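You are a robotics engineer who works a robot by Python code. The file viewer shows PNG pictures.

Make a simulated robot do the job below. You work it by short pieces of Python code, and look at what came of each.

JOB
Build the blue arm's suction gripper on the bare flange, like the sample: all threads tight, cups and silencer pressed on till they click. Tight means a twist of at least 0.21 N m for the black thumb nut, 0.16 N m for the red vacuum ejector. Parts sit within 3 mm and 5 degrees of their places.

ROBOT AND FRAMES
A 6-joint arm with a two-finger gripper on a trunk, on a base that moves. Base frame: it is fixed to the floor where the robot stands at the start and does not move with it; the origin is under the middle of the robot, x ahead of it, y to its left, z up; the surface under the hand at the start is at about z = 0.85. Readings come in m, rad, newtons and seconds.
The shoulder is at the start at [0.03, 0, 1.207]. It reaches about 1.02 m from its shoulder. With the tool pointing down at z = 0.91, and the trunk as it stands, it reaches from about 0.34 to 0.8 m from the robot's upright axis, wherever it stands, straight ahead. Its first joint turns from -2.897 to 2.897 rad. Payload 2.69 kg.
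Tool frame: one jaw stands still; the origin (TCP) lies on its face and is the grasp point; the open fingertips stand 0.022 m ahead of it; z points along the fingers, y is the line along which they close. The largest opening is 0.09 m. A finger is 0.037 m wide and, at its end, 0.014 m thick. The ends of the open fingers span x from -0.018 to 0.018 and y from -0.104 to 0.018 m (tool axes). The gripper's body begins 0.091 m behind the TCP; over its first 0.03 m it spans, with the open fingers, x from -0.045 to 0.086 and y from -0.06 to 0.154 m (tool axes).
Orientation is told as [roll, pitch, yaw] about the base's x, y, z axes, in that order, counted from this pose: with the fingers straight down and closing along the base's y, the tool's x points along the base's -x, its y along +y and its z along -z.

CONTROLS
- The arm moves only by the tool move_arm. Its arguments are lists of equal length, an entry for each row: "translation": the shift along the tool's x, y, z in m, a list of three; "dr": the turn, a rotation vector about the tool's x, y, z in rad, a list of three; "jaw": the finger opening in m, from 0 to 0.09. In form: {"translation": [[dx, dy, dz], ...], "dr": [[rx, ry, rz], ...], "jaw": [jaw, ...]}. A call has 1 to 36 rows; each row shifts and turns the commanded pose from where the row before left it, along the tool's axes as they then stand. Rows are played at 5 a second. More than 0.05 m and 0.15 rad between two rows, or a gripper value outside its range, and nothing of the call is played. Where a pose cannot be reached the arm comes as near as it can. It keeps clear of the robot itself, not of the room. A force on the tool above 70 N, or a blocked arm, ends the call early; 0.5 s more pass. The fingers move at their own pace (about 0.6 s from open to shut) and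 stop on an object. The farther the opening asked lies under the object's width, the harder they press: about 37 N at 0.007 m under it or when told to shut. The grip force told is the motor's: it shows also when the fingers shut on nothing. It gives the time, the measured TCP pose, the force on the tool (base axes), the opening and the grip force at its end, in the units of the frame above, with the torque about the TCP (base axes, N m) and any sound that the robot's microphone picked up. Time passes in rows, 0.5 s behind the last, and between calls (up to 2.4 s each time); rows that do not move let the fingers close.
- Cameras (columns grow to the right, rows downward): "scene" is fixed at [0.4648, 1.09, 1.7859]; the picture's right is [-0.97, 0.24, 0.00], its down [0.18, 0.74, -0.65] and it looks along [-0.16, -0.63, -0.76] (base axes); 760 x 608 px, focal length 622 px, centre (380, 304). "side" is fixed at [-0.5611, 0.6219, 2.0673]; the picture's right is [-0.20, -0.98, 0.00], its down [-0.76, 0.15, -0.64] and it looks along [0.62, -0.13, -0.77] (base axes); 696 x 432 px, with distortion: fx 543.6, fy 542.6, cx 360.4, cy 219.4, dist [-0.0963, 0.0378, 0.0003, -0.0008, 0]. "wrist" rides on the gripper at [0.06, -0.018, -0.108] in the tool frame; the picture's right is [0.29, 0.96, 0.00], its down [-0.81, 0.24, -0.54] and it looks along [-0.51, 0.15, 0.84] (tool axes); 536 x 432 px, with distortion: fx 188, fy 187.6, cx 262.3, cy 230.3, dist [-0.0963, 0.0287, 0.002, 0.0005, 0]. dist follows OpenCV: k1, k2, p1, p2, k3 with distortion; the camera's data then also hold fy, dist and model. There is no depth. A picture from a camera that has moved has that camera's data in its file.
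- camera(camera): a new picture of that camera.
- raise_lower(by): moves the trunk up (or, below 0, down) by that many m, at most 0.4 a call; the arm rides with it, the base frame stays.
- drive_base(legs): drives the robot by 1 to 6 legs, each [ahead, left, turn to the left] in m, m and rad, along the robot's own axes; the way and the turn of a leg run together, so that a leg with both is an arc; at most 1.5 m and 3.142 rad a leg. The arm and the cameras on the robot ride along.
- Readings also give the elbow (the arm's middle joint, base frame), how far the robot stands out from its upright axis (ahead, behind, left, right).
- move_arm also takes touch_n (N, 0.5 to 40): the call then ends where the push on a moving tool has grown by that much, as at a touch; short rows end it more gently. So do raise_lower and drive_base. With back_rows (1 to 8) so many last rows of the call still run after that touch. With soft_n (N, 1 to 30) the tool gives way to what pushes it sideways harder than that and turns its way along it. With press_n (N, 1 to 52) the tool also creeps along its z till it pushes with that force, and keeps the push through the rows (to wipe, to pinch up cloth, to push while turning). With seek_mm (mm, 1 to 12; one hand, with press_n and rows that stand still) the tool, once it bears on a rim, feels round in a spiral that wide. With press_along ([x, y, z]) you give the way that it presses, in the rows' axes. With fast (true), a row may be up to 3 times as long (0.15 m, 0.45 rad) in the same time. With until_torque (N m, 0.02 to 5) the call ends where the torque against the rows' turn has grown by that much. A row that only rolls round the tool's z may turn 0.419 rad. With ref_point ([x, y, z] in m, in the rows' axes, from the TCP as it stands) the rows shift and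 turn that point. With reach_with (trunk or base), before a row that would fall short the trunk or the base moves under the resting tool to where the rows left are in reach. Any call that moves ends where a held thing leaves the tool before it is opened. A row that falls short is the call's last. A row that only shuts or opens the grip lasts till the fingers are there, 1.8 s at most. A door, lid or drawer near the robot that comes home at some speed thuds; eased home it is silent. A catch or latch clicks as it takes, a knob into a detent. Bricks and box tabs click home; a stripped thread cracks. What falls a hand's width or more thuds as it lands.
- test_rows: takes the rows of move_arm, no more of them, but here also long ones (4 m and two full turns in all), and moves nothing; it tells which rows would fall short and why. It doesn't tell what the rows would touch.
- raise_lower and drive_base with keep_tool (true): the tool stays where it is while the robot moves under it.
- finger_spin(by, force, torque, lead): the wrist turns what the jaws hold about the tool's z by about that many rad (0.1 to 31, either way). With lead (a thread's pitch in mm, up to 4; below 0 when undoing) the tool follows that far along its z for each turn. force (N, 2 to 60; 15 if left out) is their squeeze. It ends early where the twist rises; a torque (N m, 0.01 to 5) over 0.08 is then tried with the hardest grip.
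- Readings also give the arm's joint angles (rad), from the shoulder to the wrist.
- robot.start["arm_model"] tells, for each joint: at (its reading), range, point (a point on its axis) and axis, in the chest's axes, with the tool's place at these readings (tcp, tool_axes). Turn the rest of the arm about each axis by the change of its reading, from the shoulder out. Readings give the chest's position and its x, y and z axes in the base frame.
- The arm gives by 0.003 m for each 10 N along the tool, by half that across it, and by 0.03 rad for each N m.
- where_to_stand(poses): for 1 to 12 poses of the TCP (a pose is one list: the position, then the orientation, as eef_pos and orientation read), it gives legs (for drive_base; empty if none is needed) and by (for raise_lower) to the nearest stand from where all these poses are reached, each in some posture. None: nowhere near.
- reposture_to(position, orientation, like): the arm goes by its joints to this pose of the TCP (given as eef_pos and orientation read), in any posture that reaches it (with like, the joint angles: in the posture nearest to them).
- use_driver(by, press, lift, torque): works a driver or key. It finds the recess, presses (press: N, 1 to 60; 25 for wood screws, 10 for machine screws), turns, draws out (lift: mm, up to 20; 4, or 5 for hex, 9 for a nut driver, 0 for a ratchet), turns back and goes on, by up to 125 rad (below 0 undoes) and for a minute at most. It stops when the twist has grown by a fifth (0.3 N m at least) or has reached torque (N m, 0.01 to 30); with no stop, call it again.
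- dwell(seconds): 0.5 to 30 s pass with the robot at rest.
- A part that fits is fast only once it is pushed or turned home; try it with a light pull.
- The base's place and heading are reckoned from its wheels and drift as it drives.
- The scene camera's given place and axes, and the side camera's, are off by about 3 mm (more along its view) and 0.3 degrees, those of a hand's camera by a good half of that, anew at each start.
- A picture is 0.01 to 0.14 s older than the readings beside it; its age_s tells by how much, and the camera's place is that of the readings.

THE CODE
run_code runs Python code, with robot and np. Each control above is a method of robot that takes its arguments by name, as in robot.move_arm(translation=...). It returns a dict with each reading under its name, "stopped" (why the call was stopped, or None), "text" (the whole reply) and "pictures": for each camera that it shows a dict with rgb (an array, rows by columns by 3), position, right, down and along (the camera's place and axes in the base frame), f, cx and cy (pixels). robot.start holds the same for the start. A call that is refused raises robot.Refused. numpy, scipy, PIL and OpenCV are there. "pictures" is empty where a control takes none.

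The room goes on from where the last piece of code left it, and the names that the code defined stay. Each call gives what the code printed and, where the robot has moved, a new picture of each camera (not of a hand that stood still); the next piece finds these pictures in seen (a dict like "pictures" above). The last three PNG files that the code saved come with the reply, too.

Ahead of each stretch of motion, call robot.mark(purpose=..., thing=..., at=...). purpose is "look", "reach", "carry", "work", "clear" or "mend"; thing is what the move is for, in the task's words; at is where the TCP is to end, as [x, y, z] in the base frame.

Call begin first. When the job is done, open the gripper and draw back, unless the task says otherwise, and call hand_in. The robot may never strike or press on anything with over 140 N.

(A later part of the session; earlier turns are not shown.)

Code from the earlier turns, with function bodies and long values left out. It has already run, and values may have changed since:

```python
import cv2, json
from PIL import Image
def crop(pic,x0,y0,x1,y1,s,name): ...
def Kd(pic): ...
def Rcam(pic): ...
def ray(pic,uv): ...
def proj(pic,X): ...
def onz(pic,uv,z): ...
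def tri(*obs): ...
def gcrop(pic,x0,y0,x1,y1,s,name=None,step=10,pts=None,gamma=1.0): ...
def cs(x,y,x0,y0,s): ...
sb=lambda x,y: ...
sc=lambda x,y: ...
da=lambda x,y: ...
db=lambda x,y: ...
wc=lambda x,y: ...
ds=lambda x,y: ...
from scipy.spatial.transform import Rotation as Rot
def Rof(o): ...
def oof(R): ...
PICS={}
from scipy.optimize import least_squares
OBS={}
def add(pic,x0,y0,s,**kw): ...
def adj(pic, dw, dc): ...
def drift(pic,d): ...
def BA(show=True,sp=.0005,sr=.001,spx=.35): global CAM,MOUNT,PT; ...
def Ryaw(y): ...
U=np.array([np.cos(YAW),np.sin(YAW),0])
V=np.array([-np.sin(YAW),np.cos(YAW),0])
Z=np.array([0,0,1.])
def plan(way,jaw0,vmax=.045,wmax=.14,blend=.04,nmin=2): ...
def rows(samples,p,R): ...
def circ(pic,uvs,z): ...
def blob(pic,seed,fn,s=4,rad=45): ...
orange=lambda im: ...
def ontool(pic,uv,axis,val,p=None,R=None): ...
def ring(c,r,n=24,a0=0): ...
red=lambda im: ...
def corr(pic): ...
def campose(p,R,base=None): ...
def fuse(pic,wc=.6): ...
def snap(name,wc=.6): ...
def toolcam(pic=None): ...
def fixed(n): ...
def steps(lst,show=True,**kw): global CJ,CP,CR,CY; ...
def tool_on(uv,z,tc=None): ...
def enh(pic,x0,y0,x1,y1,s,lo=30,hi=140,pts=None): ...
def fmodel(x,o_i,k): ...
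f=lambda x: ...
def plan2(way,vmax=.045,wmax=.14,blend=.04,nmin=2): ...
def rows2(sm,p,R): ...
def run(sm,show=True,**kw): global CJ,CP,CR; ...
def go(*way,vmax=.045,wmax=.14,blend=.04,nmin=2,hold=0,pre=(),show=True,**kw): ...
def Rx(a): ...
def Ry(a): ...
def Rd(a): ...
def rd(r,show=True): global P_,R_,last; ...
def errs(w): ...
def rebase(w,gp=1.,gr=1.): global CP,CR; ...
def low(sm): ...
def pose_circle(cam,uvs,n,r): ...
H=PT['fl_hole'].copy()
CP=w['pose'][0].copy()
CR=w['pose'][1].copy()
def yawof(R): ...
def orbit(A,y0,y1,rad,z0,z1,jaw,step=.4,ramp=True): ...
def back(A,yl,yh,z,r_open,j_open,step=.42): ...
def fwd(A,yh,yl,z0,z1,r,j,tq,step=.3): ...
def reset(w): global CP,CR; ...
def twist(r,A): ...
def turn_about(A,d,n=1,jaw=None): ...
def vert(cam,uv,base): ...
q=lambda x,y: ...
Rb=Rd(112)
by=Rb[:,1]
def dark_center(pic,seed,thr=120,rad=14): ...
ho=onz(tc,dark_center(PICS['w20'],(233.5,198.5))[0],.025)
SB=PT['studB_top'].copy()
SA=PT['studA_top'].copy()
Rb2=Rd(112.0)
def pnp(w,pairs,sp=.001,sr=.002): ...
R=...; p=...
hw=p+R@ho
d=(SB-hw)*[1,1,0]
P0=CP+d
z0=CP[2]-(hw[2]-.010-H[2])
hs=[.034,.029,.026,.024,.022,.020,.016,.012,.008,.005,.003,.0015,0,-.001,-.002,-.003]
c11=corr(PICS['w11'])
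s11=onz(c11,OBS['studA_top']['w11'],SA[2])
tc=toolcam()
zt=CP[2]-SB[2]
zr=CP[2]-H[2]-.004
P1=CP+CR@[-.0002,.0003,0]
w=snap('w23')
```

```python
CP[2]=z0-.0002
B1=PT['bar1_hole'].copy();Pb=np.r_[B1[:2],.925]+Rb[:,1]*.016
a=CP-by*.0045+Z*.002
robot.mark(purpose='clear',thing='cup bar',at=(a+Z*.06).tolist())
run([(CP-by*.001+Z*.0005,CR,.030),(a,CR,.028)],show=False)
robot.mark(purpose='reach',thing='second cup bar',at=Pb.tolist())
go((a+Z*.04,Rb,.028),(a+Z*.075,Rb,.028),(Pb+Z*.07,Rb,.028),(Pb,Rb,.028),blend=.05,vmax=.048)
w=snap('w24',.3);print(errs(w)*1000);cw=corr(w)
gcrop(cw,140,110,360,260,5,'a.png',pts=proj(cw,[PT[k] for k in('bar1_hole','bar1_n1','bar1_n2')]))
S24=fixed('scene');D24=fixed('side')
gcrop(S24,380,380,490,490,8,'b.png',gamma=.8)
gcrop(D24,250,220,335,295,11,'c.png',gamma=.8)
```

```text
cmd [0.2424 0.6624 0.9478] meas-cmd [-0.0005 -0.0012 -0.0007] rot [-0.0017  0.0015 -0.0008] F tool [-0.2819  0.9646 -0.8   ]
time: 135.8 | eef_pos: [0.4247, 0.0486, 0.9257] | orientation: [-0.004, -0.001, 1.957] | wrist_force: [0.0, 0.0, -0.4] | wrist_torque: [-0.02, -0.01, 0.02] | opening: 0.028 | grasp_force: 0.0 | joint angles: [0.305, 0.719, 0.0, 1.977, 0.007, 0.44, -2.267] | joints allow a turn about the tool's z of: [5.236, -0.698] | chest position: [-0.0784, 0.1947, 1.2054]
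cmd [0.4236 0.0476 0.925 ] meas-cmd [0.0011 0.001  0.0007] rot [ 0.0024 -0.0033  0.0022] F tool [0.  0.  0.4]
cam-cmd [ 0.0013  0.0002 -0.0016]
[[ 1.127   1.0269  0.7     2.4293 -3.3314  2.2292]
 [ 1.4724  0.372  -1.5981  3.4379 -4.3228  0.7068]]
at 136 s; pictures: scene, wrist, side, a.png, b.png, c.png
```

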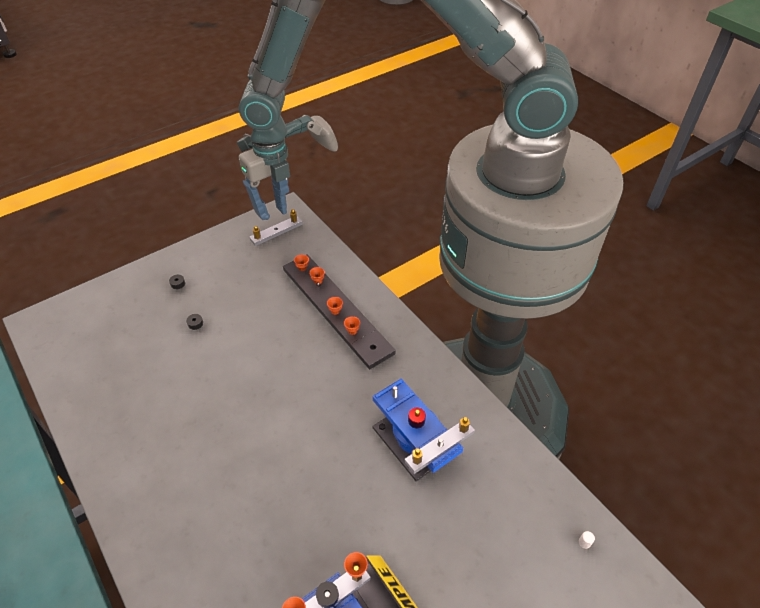

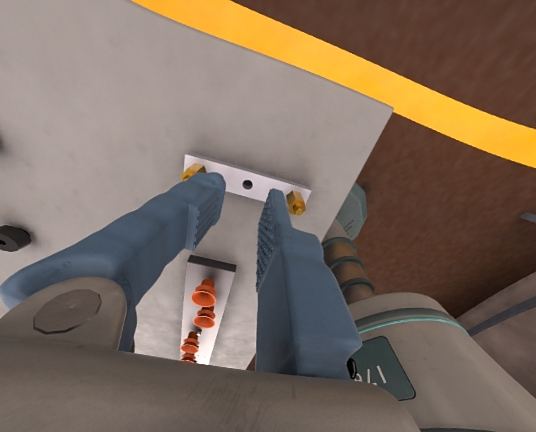

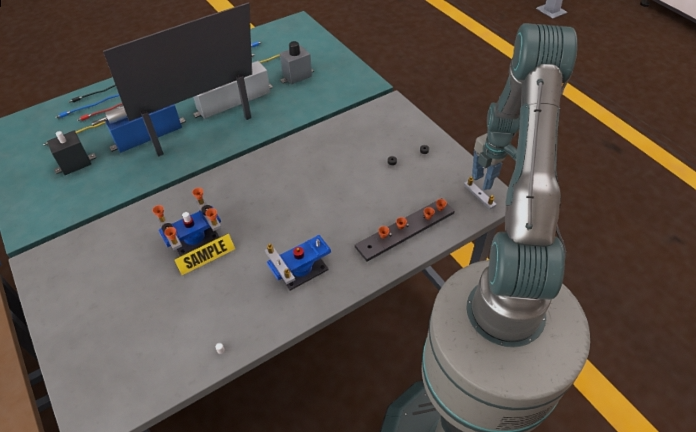

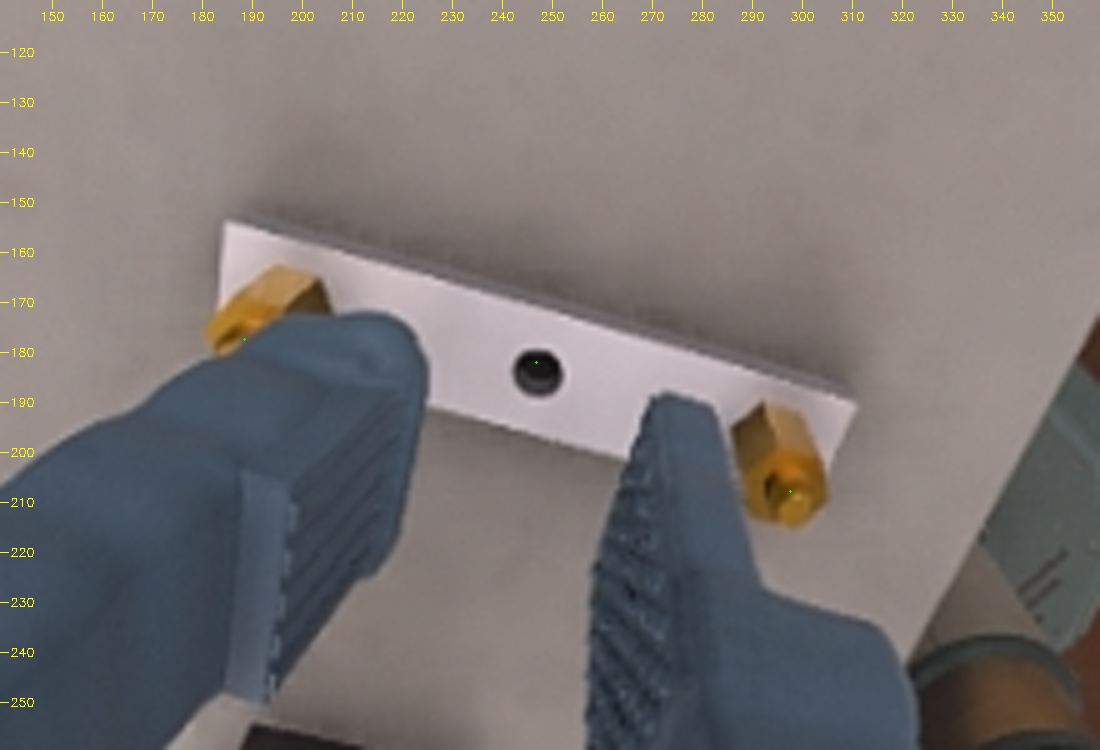

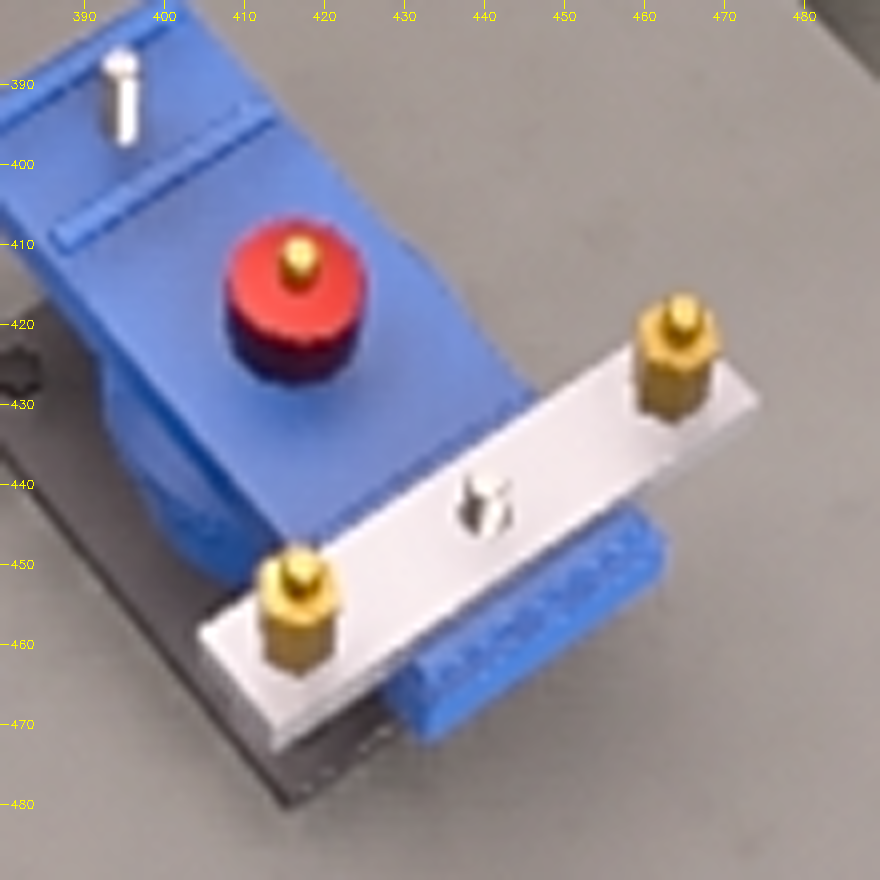

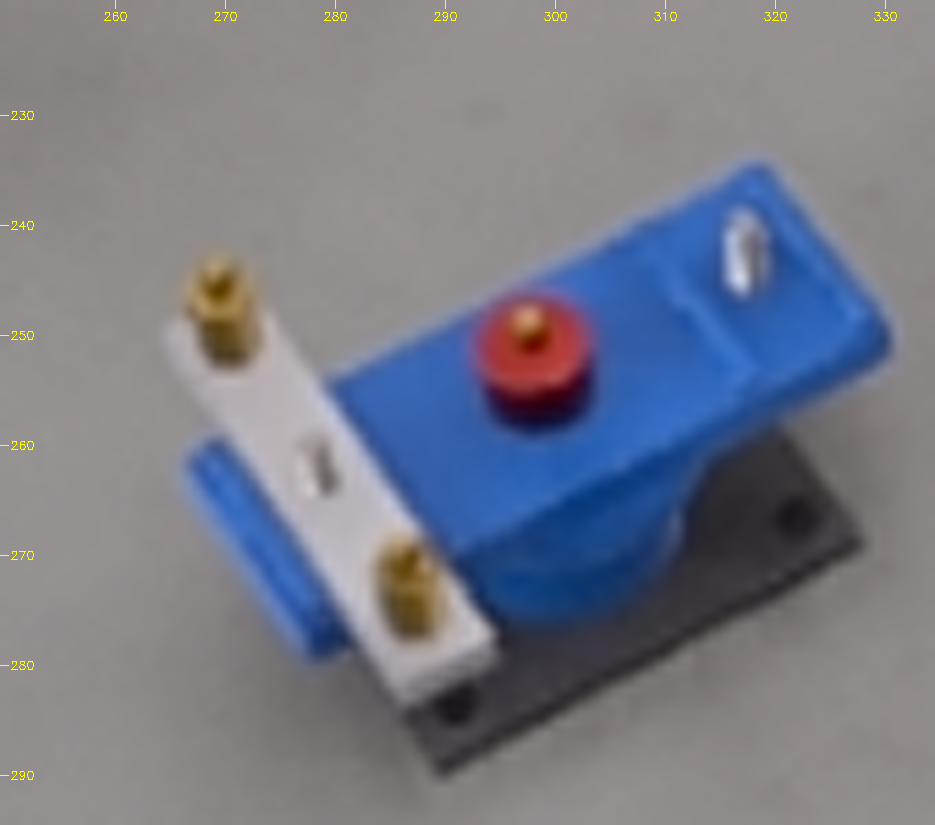

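```python
w=PICS['w24'];rebase(w,.6,.6);cw=corr(w);tc=toolcam()
add('w24',140,110,5,bar1_hole=(538,372),bar1_n1=(794,510))
cn=np.array([onz(cw,cs(*u,140,110,5),.8595) for u in[(226,222),(857,407)]]);print(np.linalg.norm(cn[0]-cn[1]),np.degrees(np.arctan2(*(cn[0]-cn[1])[1::-1])))
X=onz(cw,OBS['bar1_hole']['w24'],.8595);X2=onz(cw,OBS['bar1_n1']['w24'],.891)+U*.046;print(X,X2)
Bc=np.r_[(X+X2)[:2]/2,.8845]
robot.mark(purpose='reach',thing='second cup bar',at=(Bc+by*.02).tolist())
r=run([(Bc+by*.0165+Z*h,Rb,.028) for h in(.035,.03,.025,.02,.015,.01,.005,.002,0)],touch_n=4)
if not r['stopped']:
    g=Bc+by*.0215
    r=run([(Bc+by*.020,Rb,.038),(g,Rb,.049)])
    w=snap('w25a');print(dark_center(w,(233.5,198.5)))
    if .042<r['opening']<.047:
        robot.mark(purpose='carry',thing='second cup bar',at=(g+Z*.025).tolist())
        run([(g+Z*h,Rb,.049) for h in(.004,.013,.025)])
w=snap('w25');print(dark_center(w,(233.5,198.5)))
gcrop(w,140,130,360,280,5,'a.png')
```

```text
rebased [ 1.2997  0.6994 -0.4491  2.9336 -3.8271  1.468 ]
0.1198715012307051 21.842660564378523
[0.4374 0.0546 0.8595] [0.4375 0.0544 0.891 ]
time: 138.1 | eef_pos: [0.4228, 0.048, 0.8833] | orientation: [-0.002, -0.001, 1.957] | wrist_force: [0.2, -0.3, 0.1] | wrist_torque: [0.01, -0.02, 0.01] | opening: 0.028 | grasp_force: 0.2 | joint angles: [0.305, 0.806, 0.0, 1.967, 0.009, 0.365, -2.269] | joints allow a turn about the tool's z of: [5.236, -0.698] | chest position: [-0.0783, 0.1945, 1.2054]
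cmd [0.4221 0.0483 0.8845] meas-cmd [ 0.0007 -0.0003 -0.0012] rot [ 0.0017 -0.0015  0.0022] F tool [ 0.3531 -0.0731 -0.1   ]
time: 138.9 | eef_pos: [0.4179, 0.0462, 0.8834] | orientation: [0.0, -0.002, 1.957] | wrist_force: [-0.1, 0.4, 0.0] | wrist_torque: [-0.03, 0.07, 0.0] | opening: 0.0446 | grasp_force: 0.0 | joint angles: [0.312, 0.805, 0.0, 1.976, 0.009, 0.361, -2.274] | joints allow a turn about the tool's z of: [5.236, -0.698] | chest position: [-0.0783, 0.1945, 1.2054]
cmd [0.4175 0.0464 0.8845] meas-cmd [ 0.0004 -0.0002 -0.0011] rot [0.0019 0.0008 0.0022] F tool [-0.4083 -0.0571  0.    ]
cam-cmd [ 0.0018 -0.0015 -0.0008]
(array([232.9754, 197.5389]), (11.202603340148926, 12.992840766906738))
time: 140.7 | eef_pos: [0.417, 0.0454, 0.9083] | orientation: [-0.002, -0.002, 1.957] | wrist_force: [0.4, -0.2, -1.7] | wrist_torque: [-0.01, -0.01, -0.01] | opening: 0.0451 | grasp_force: 0.1 | joint angles: [0.314, 0.745, 0.0, 1.993, 0.009, 0.401, -2.278] | joints allow a turn about the tool's z of: [5.236, -0.698] | chest position: [-0.0783, 0.1944, 1.2054]
cmd [0.4175 0.0464 0.9095] meas-cmd [-0.0005 -0.001  -0.0012] rot [ 0.0026 -0.0011  0.0022] F tool [ 0.3353 -0.296   1.7   ]
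cam-cmd [ 0.0003 -0.0014 -0.0008]
(array([232.9727, 197.5444]), (10.891009330749512, 12.977216720581055))
at 141 s; pictures: scene, wrist, side, a.png
```

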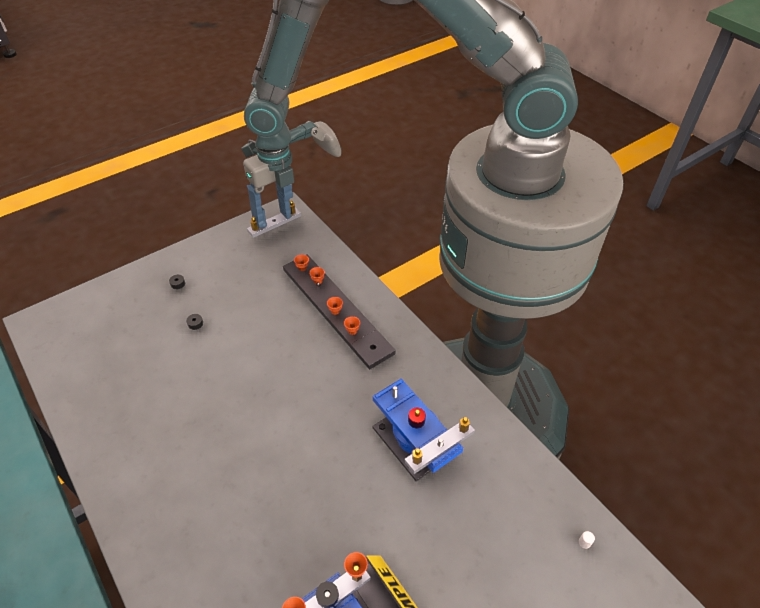

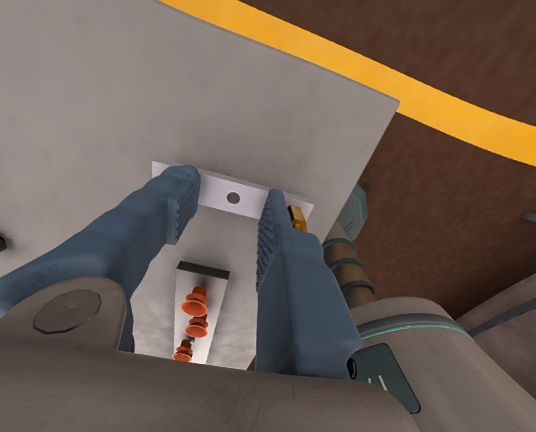

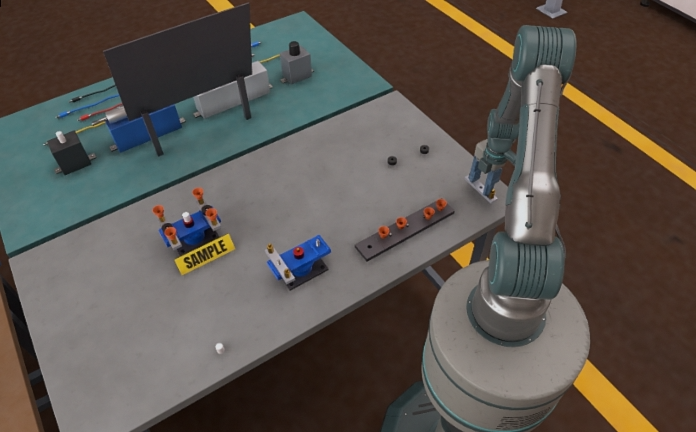

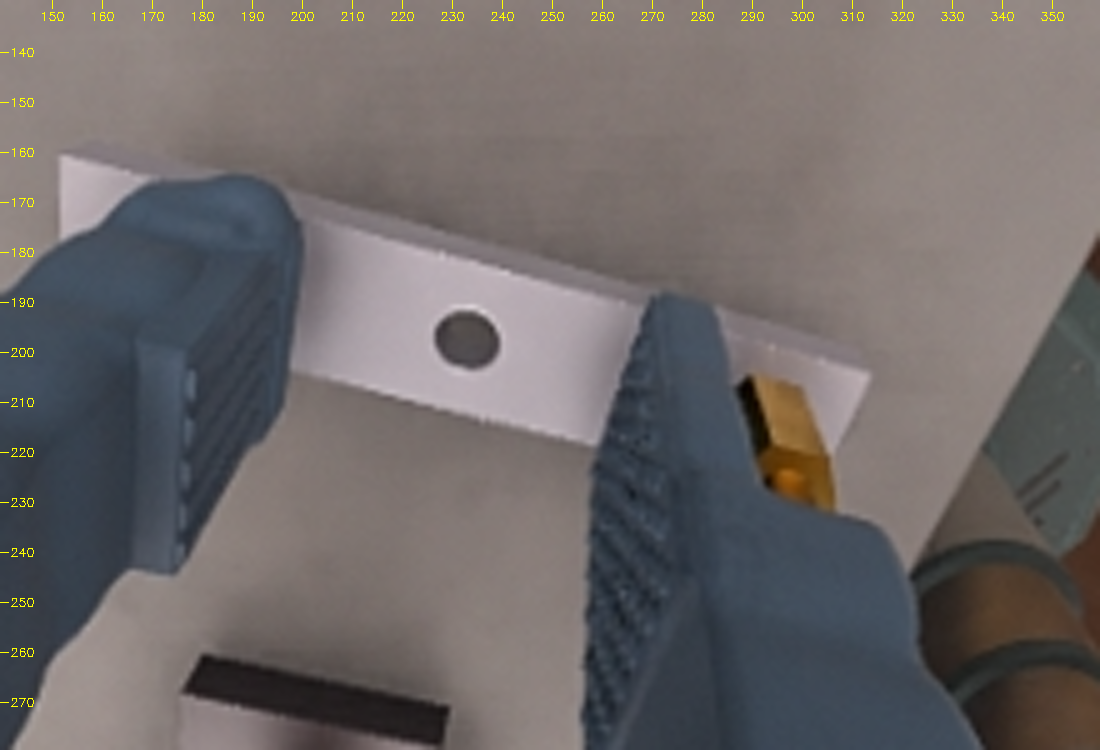

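```python
rebase(PICS['w25'],.6,.3)
cn=np.array([onz(tc,cs(*u,140,130,5),.0238) for u in[(60,154),(871,372)]]);print(cn,np.linalg.norm(cn[0]-cn[1]))
ho=onz(tc,dark_center(PICS['w25'],(233.5,198.5))[0],.0238);print(ho)
Ph=SA+Z*(.010+.020)-Rb2@ho
robot.mark(purpose='carry',thing='second cup bar',at=Ph.tolist())
go((np.r_[CP[:2],.985],Rb2,.049),(Ph+Z*.008-V*.06,Rb2,.049),(Ph,Rb2,.049),blend=.06,vmax=.042)
w=snap('w26',.3);print(errs(w)*1000,dark_center(w,(233.5,198.5)));cw=corr(w)
gcrop(cw,150,140,320,290,7,'a.png',pts=proj(cw,np.r_[[SB,SA-Z*.024,SA,H+Z*.030],ring(H+Z*.02,.0138)]),gamma=.8)
S_=fixed('scene');gcrop(S_,350,335,450,435,9,'b.png',gamma=.8)
gcrop(fixed('side'),270,195,350,275,11,'c.png',gamma=.8)
```

```text
rebased [-0.0631 -1.0231 -0.9472  3.7226 -0.9742  1.4019]
[[ 0.0117 -0.0822  0.0238]
 [ 0.0125  0.0371  0.0238]] 0.11926823102560909
[ 0.     -0.0223  0.0238]
time: 144.6 | eef_pos: [0.2811, 0.5564, 0.9896] | orientation: [-0.002, 0.003, 1.954] | wrist_force: [-0.5, -0.6, -0.6] | wrist_torque: [0.01, 0.04, 0.02] | opening: 0.0451 | grasp_force: 0.1 | joint angles: [-0.826, 0.576, 0.0, 2.007, -0.002, 0.555, -1.127] | joints allow a turn about the tool's z of: [4.014, -1.745] | chest position: [-0.0782, 0.1994, 1.2064]
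cmd [0.2814 0.5544 0.9892] meas-cmd [-0.0003  0.002   0.0004] rot [-0.002  -0.003  -0.0008] F tool [0.369  0.6884 0.6   ]
cam-cmd [ 0.0006  0.0008 -0.0003]
[[-0.2876  1.9905  0.3601 -2.0335 -2.9774 -0.7658]
 [ 0.4906  0.7255 -0.2475 -2.0745 -0.1588  1.0522]] (array([232.9575, 197.6504]), (10.402255058288574, 12.843605995178223))
at 145 s; pictures: scene, wrist, side, a.png, b.png, c.png
```

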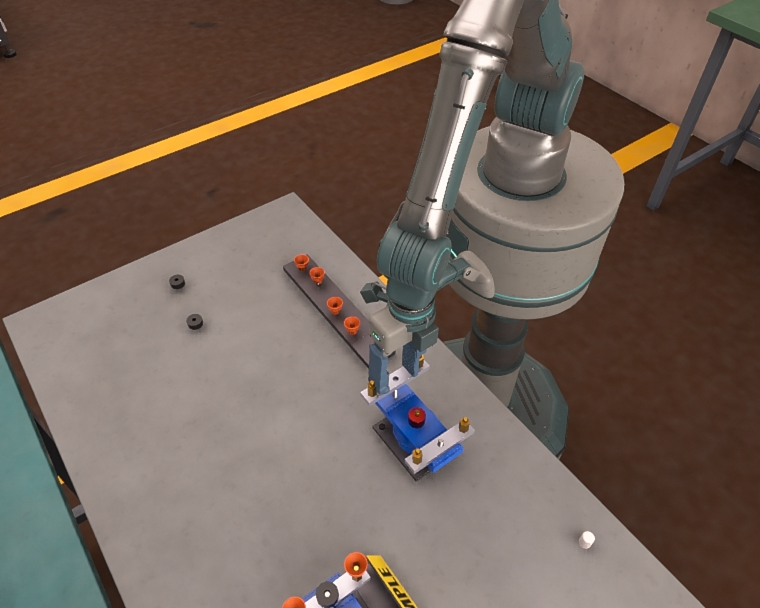

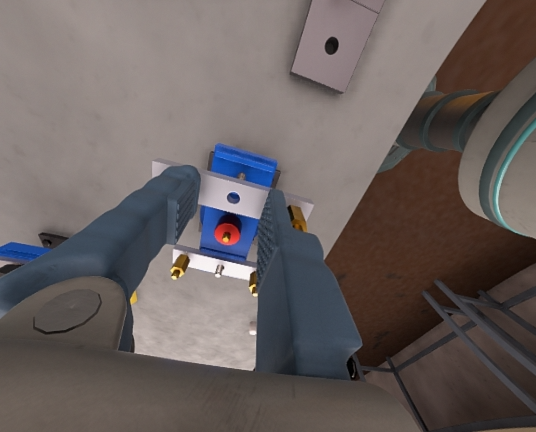

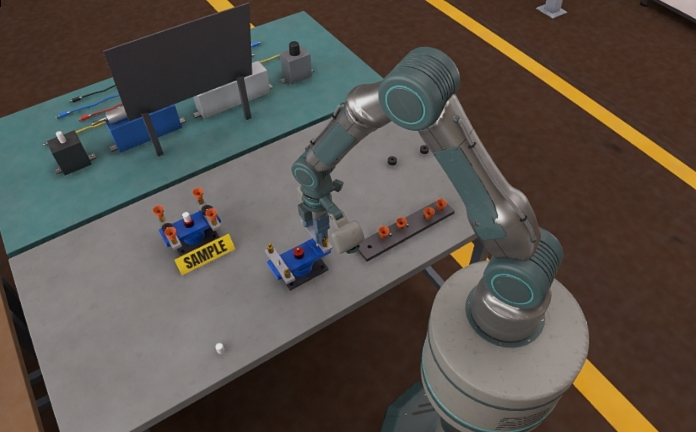

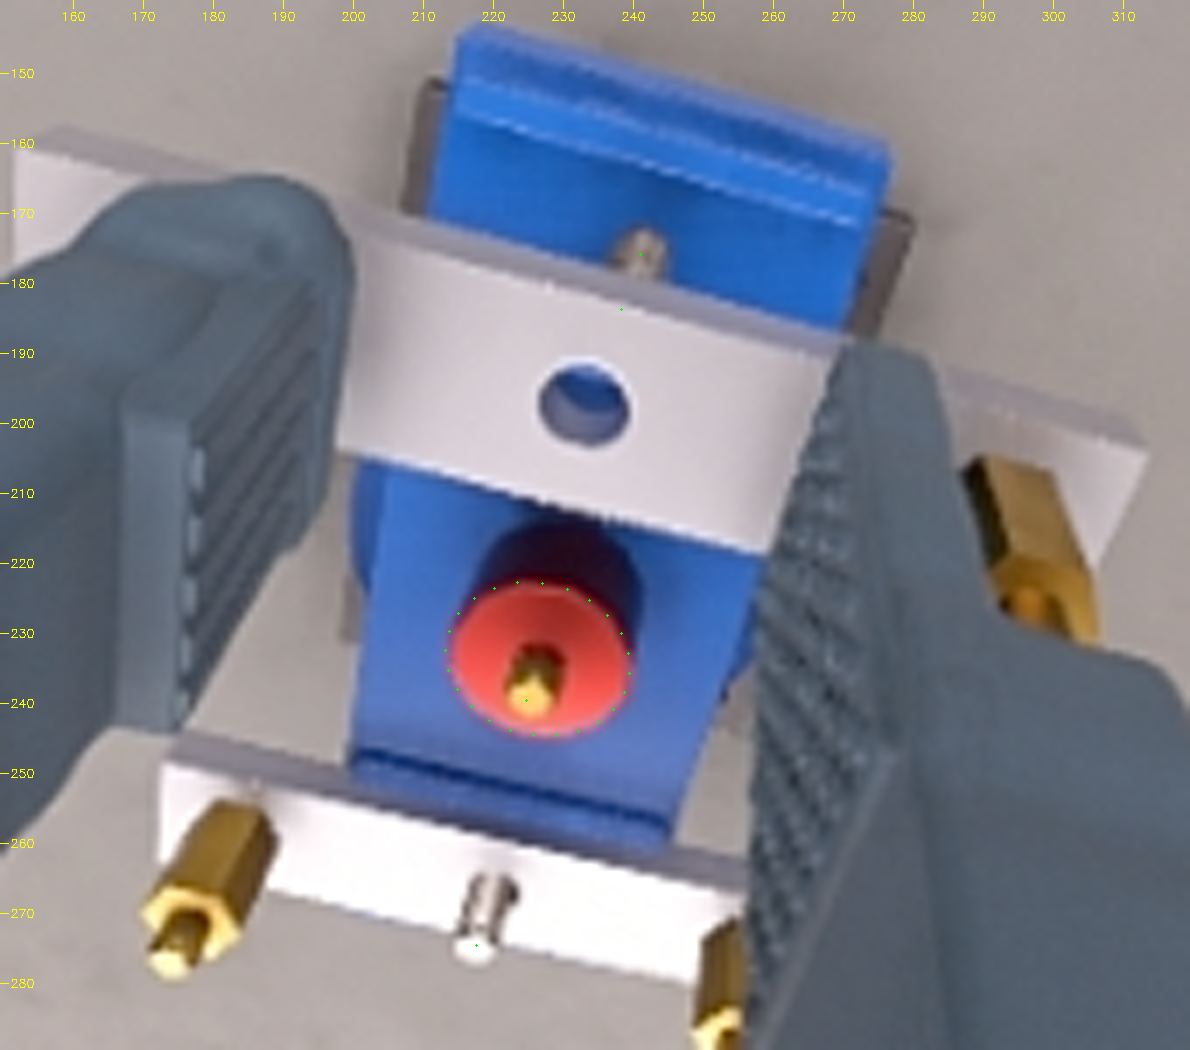

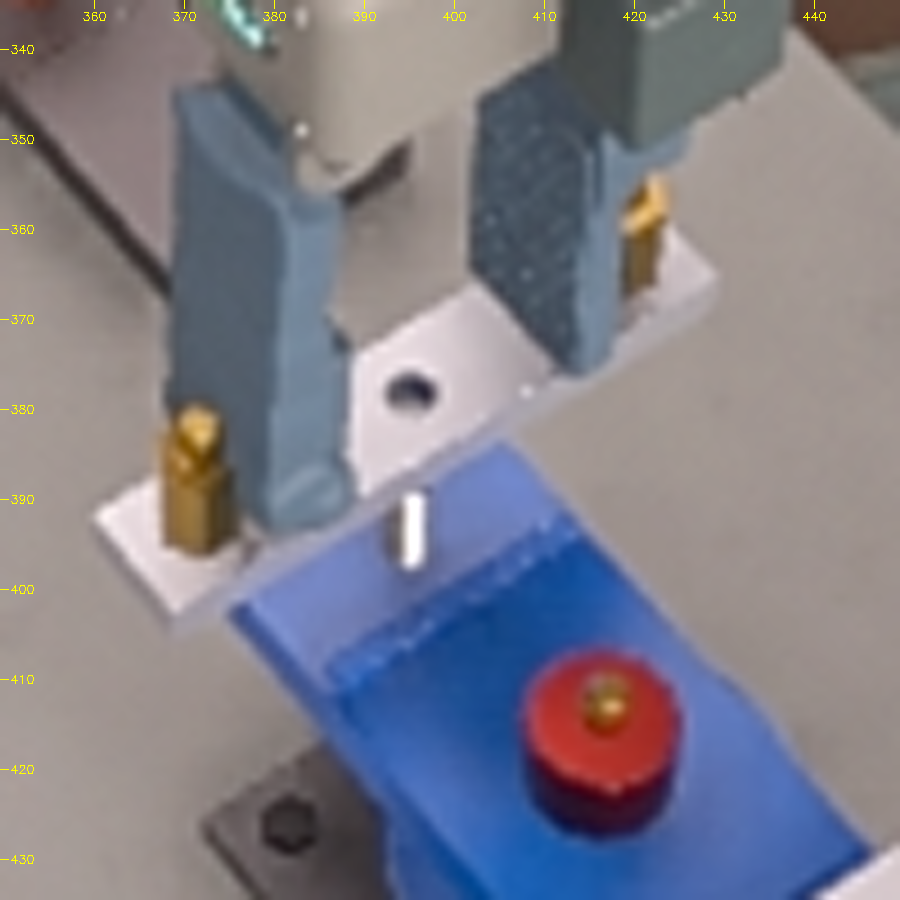

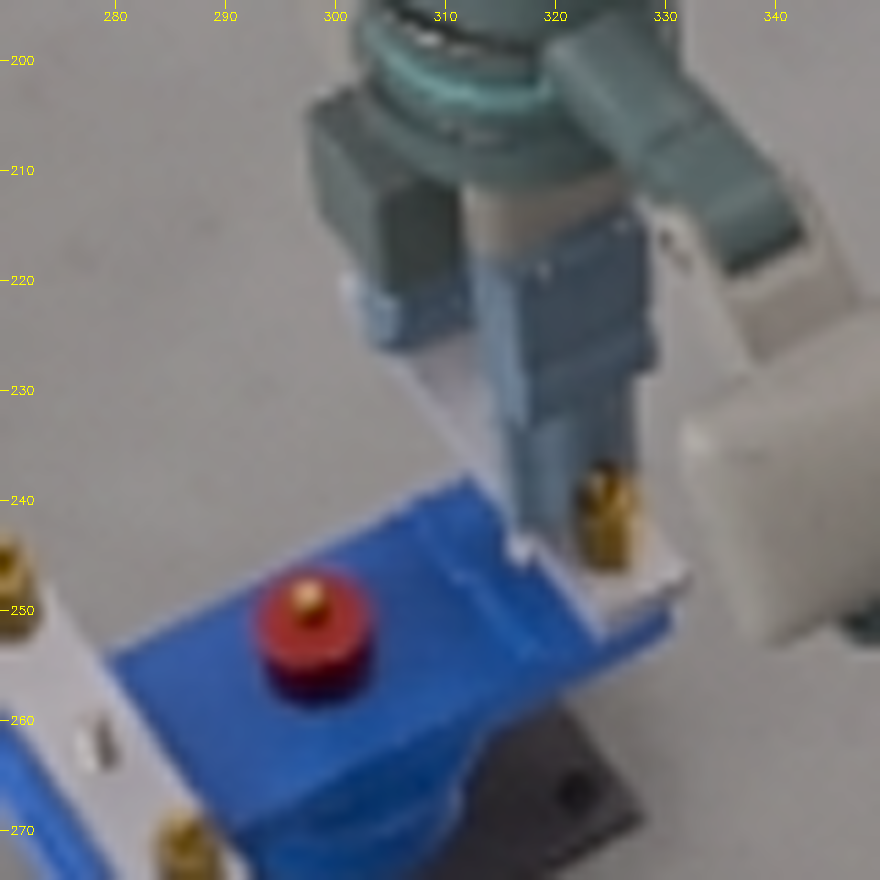

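```python
w=PICS['w26'];q=lambda x,y:cs(x,y,150,140,7)
p,R=pnp(w,[(H+Z*.030,q(529,699)),(H+Z*.020,q(540,660)),(SA-Z*.024,q(642,255)),(SB,q(475,948))])
hw=p+R@ho;sc_=onz(CAM['S'],cs(411,392,350,335,9),hw[2]);print('hole-stud',hw-SA,'scene',sc_-SA)
d=(SA-hw)*[.8,.8,0];P0=CP+d;z0=CP[2]-(hw[2]-.010-H[2])
robot.mark(purpose='carry',thing='second cup bar',at=[*P0[:2],z0])
hs=[.039,.034,.029,.026,.024,.022,.019,.015,.011,.008,.006,.0045,.003,.0015,0,-.001,-.002,-.003]
r=run([(np.r_[P0[:2],z0+h],Rb2,.049) for h in hs],touch_n=4)
w=snap('w27');print(errs(w)*1000,'height',(w['tcp'][2]+w['pc'][2])/2-z0)
Image.fromarray(enh(w,190,150,290,230,11,20,230)).save('a.png')
gcrop(fixed('scene'),350,335,450,435,9,'b.png',gamma=.8)
```

```text
pnp-cmd [ 0.2172  1.2835 -0.0659] [-2.0253 -1.4209  0.6631] res [-0.15  0.18 -0.12  0.27 -0.   -0.15  0.3  -0.33]
hole-stud [0.0002 0.0012 0.0299] scene [0.0004 0.0019 0.0299]
time: 148.0 | eef_pos: [0.2816, 0.5558, 0.9499] | orientation: [0.0, 0.004, 1.954] | wrist_force: [0.4, -1.6, 1.1] | wrist_torque: [0.0, 0.04, -0.02] | opening: 0.0451 | grasp_force: 0.0 | joint angles: [-0.826, 0.654, 0.0, 2.009, -0.002, 0.478, -1.127] | joints allow a turn about the tool's z of: [4.014, -1.745] | chest position: [-0.0782, 0.1993, 1.2064] | stopped in row 14: the force on the tool changed by as much as was asked; the commanded pose now lies on the row's line, as far along as the tool got
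cmd [0.2812 0.5534 0.9422] meas-cmd [0.0004 0.0024 0.0077] rot [-0.0037 -0.0015 -0.0008] F tool [ 1.6333  0.2285 -1.1   ]
cam-cmd [0.0013 0.0022 0.0073]
[[ 0.4088  2.3897  7.6938 -3.7093 -1.497  -0.7688]
 [ 1.0812  1.9975  7.3482 -2.4765  1.9323  0.6336]] height 0.004515243643896549
at 148 s; pictures: scene, wrist, side, a.png, b.png
```

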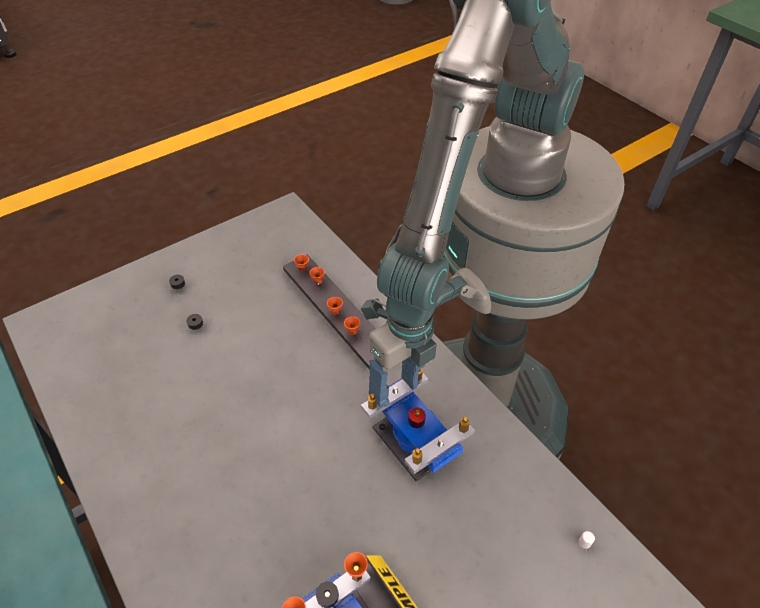

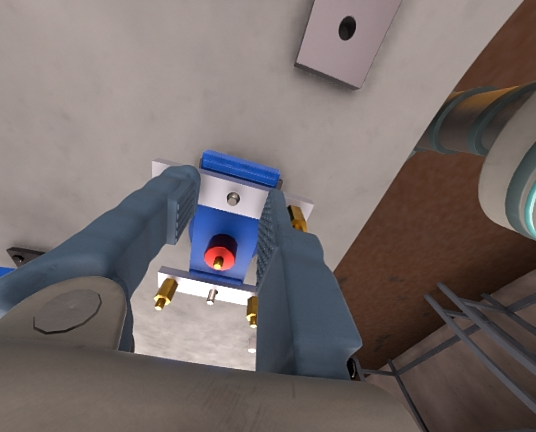

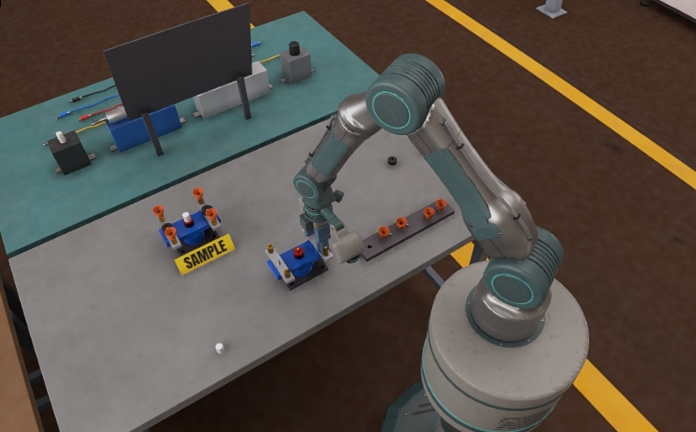

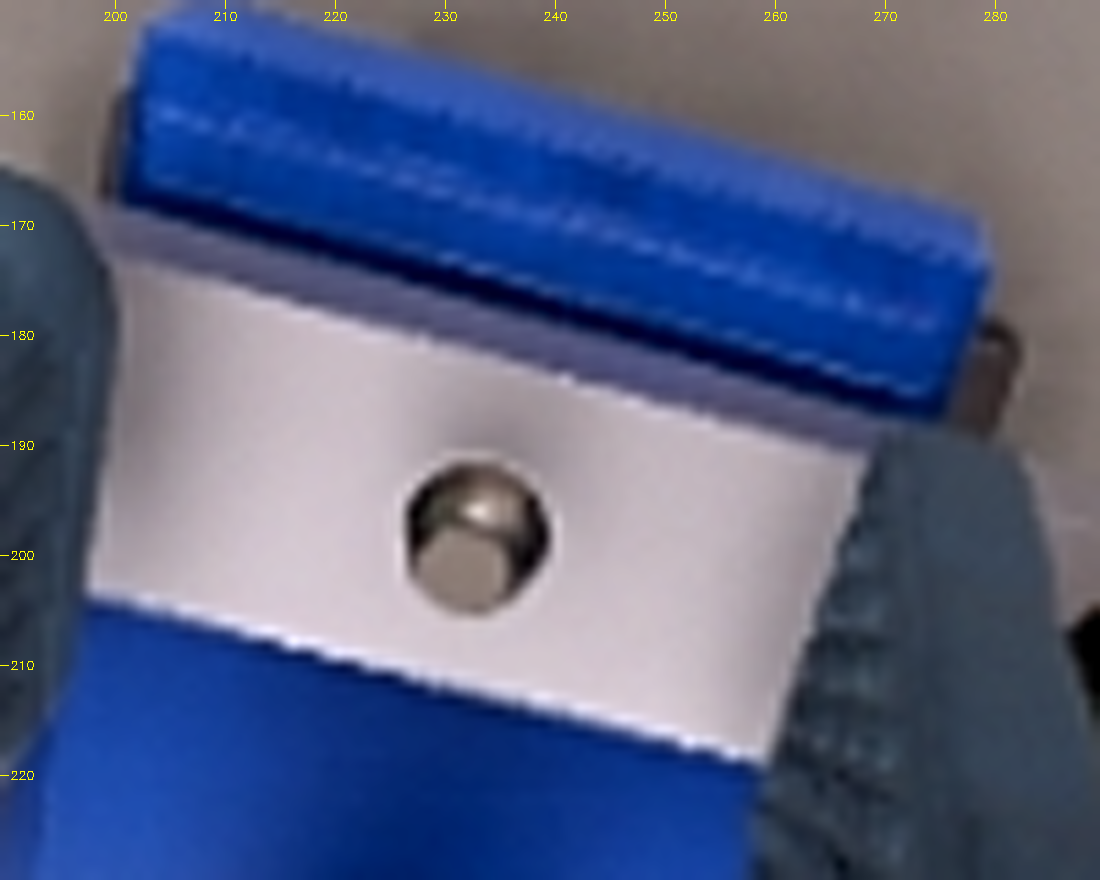

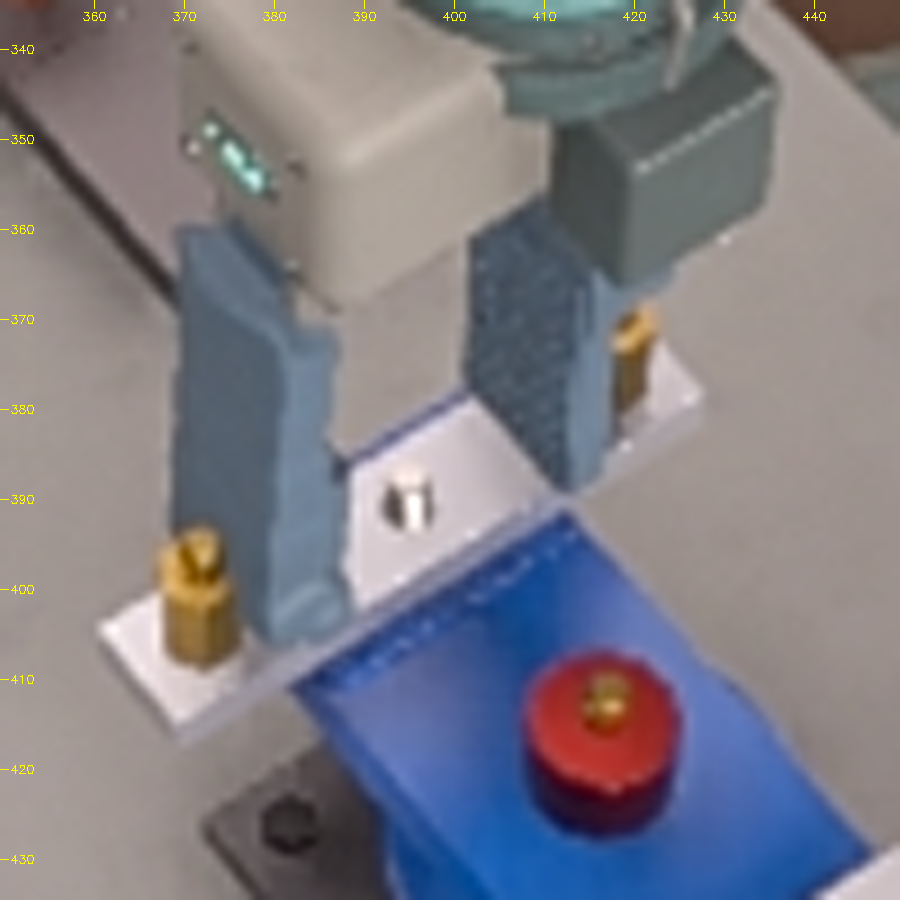

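```python
CP[2]=z0+.0042
print('stud in tool',onz(tc,cs(466,571,190,150,11),z0+.0045-SA[2]),'hole',ho)
P1=CP+CR@[.0009,.0002,0]
r=run([(np.r_[P1[:2],z0+h],Rb2,.049) for h in (.005,.0042,.003,.0015,0,-.001,-.002,-.003)],touch_n=4)
w=snap('w28');print(errs(w)*1000,'height',(w['tcp'][2]+w['pc'][2])/2-z0)
Image.fromarray(enh(w,190,150,290,230,11,20,230)).save('a.png')
gcrop(w,140,230,280,340,8,'b.png')
```

```text
stud in tool [ 0.0012 -0.022   0.0143] hole [ 0.     -0.0223  0.0238]
time: 150.4 | eef_pos: [0.2821, 0.5543, 0.9459] | orientation: [0.0, 0.004, 1.956] | wrist_force: [1.2, 0.3, 1.8] | wrist_torque: [-0.02, 0.03, 0.02] | opening: 0.0451 | grasp_force: 0.0 | joint angles: [-0.824, 0.665, 0.0, 2.009, -0.002, 0.468, -1.129] | joints allow a turn about the tool's z of: [4.014, -1.745] | chest position: [-0.0782, 0.1993, 1.2064] | stopped in row 8: the force on the tool changed by as much as was asked; the commanded pose now lies on the row's line, as far along as the tool got
cmd [0.2813 0.5525 0.9422] meas-cmd [0.0008 0.0018 0.0037] rot [-0.0037 -0.0015  0.0012] F tool [ 0.1714 -1.225  -1.8   ]
cam-cmd [0.0012 0.0008 0.0015]
[[ 0.7571  1.7991  3.6938 -3.7078 -1.5007  1.2312]
 [ 0.9827  0.7295  1.5842 -0.962   0.961   1.6944]] height -0.00038113203608436397
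at 150 s; pictures: scene, wrist, side, a.png, b.png
```

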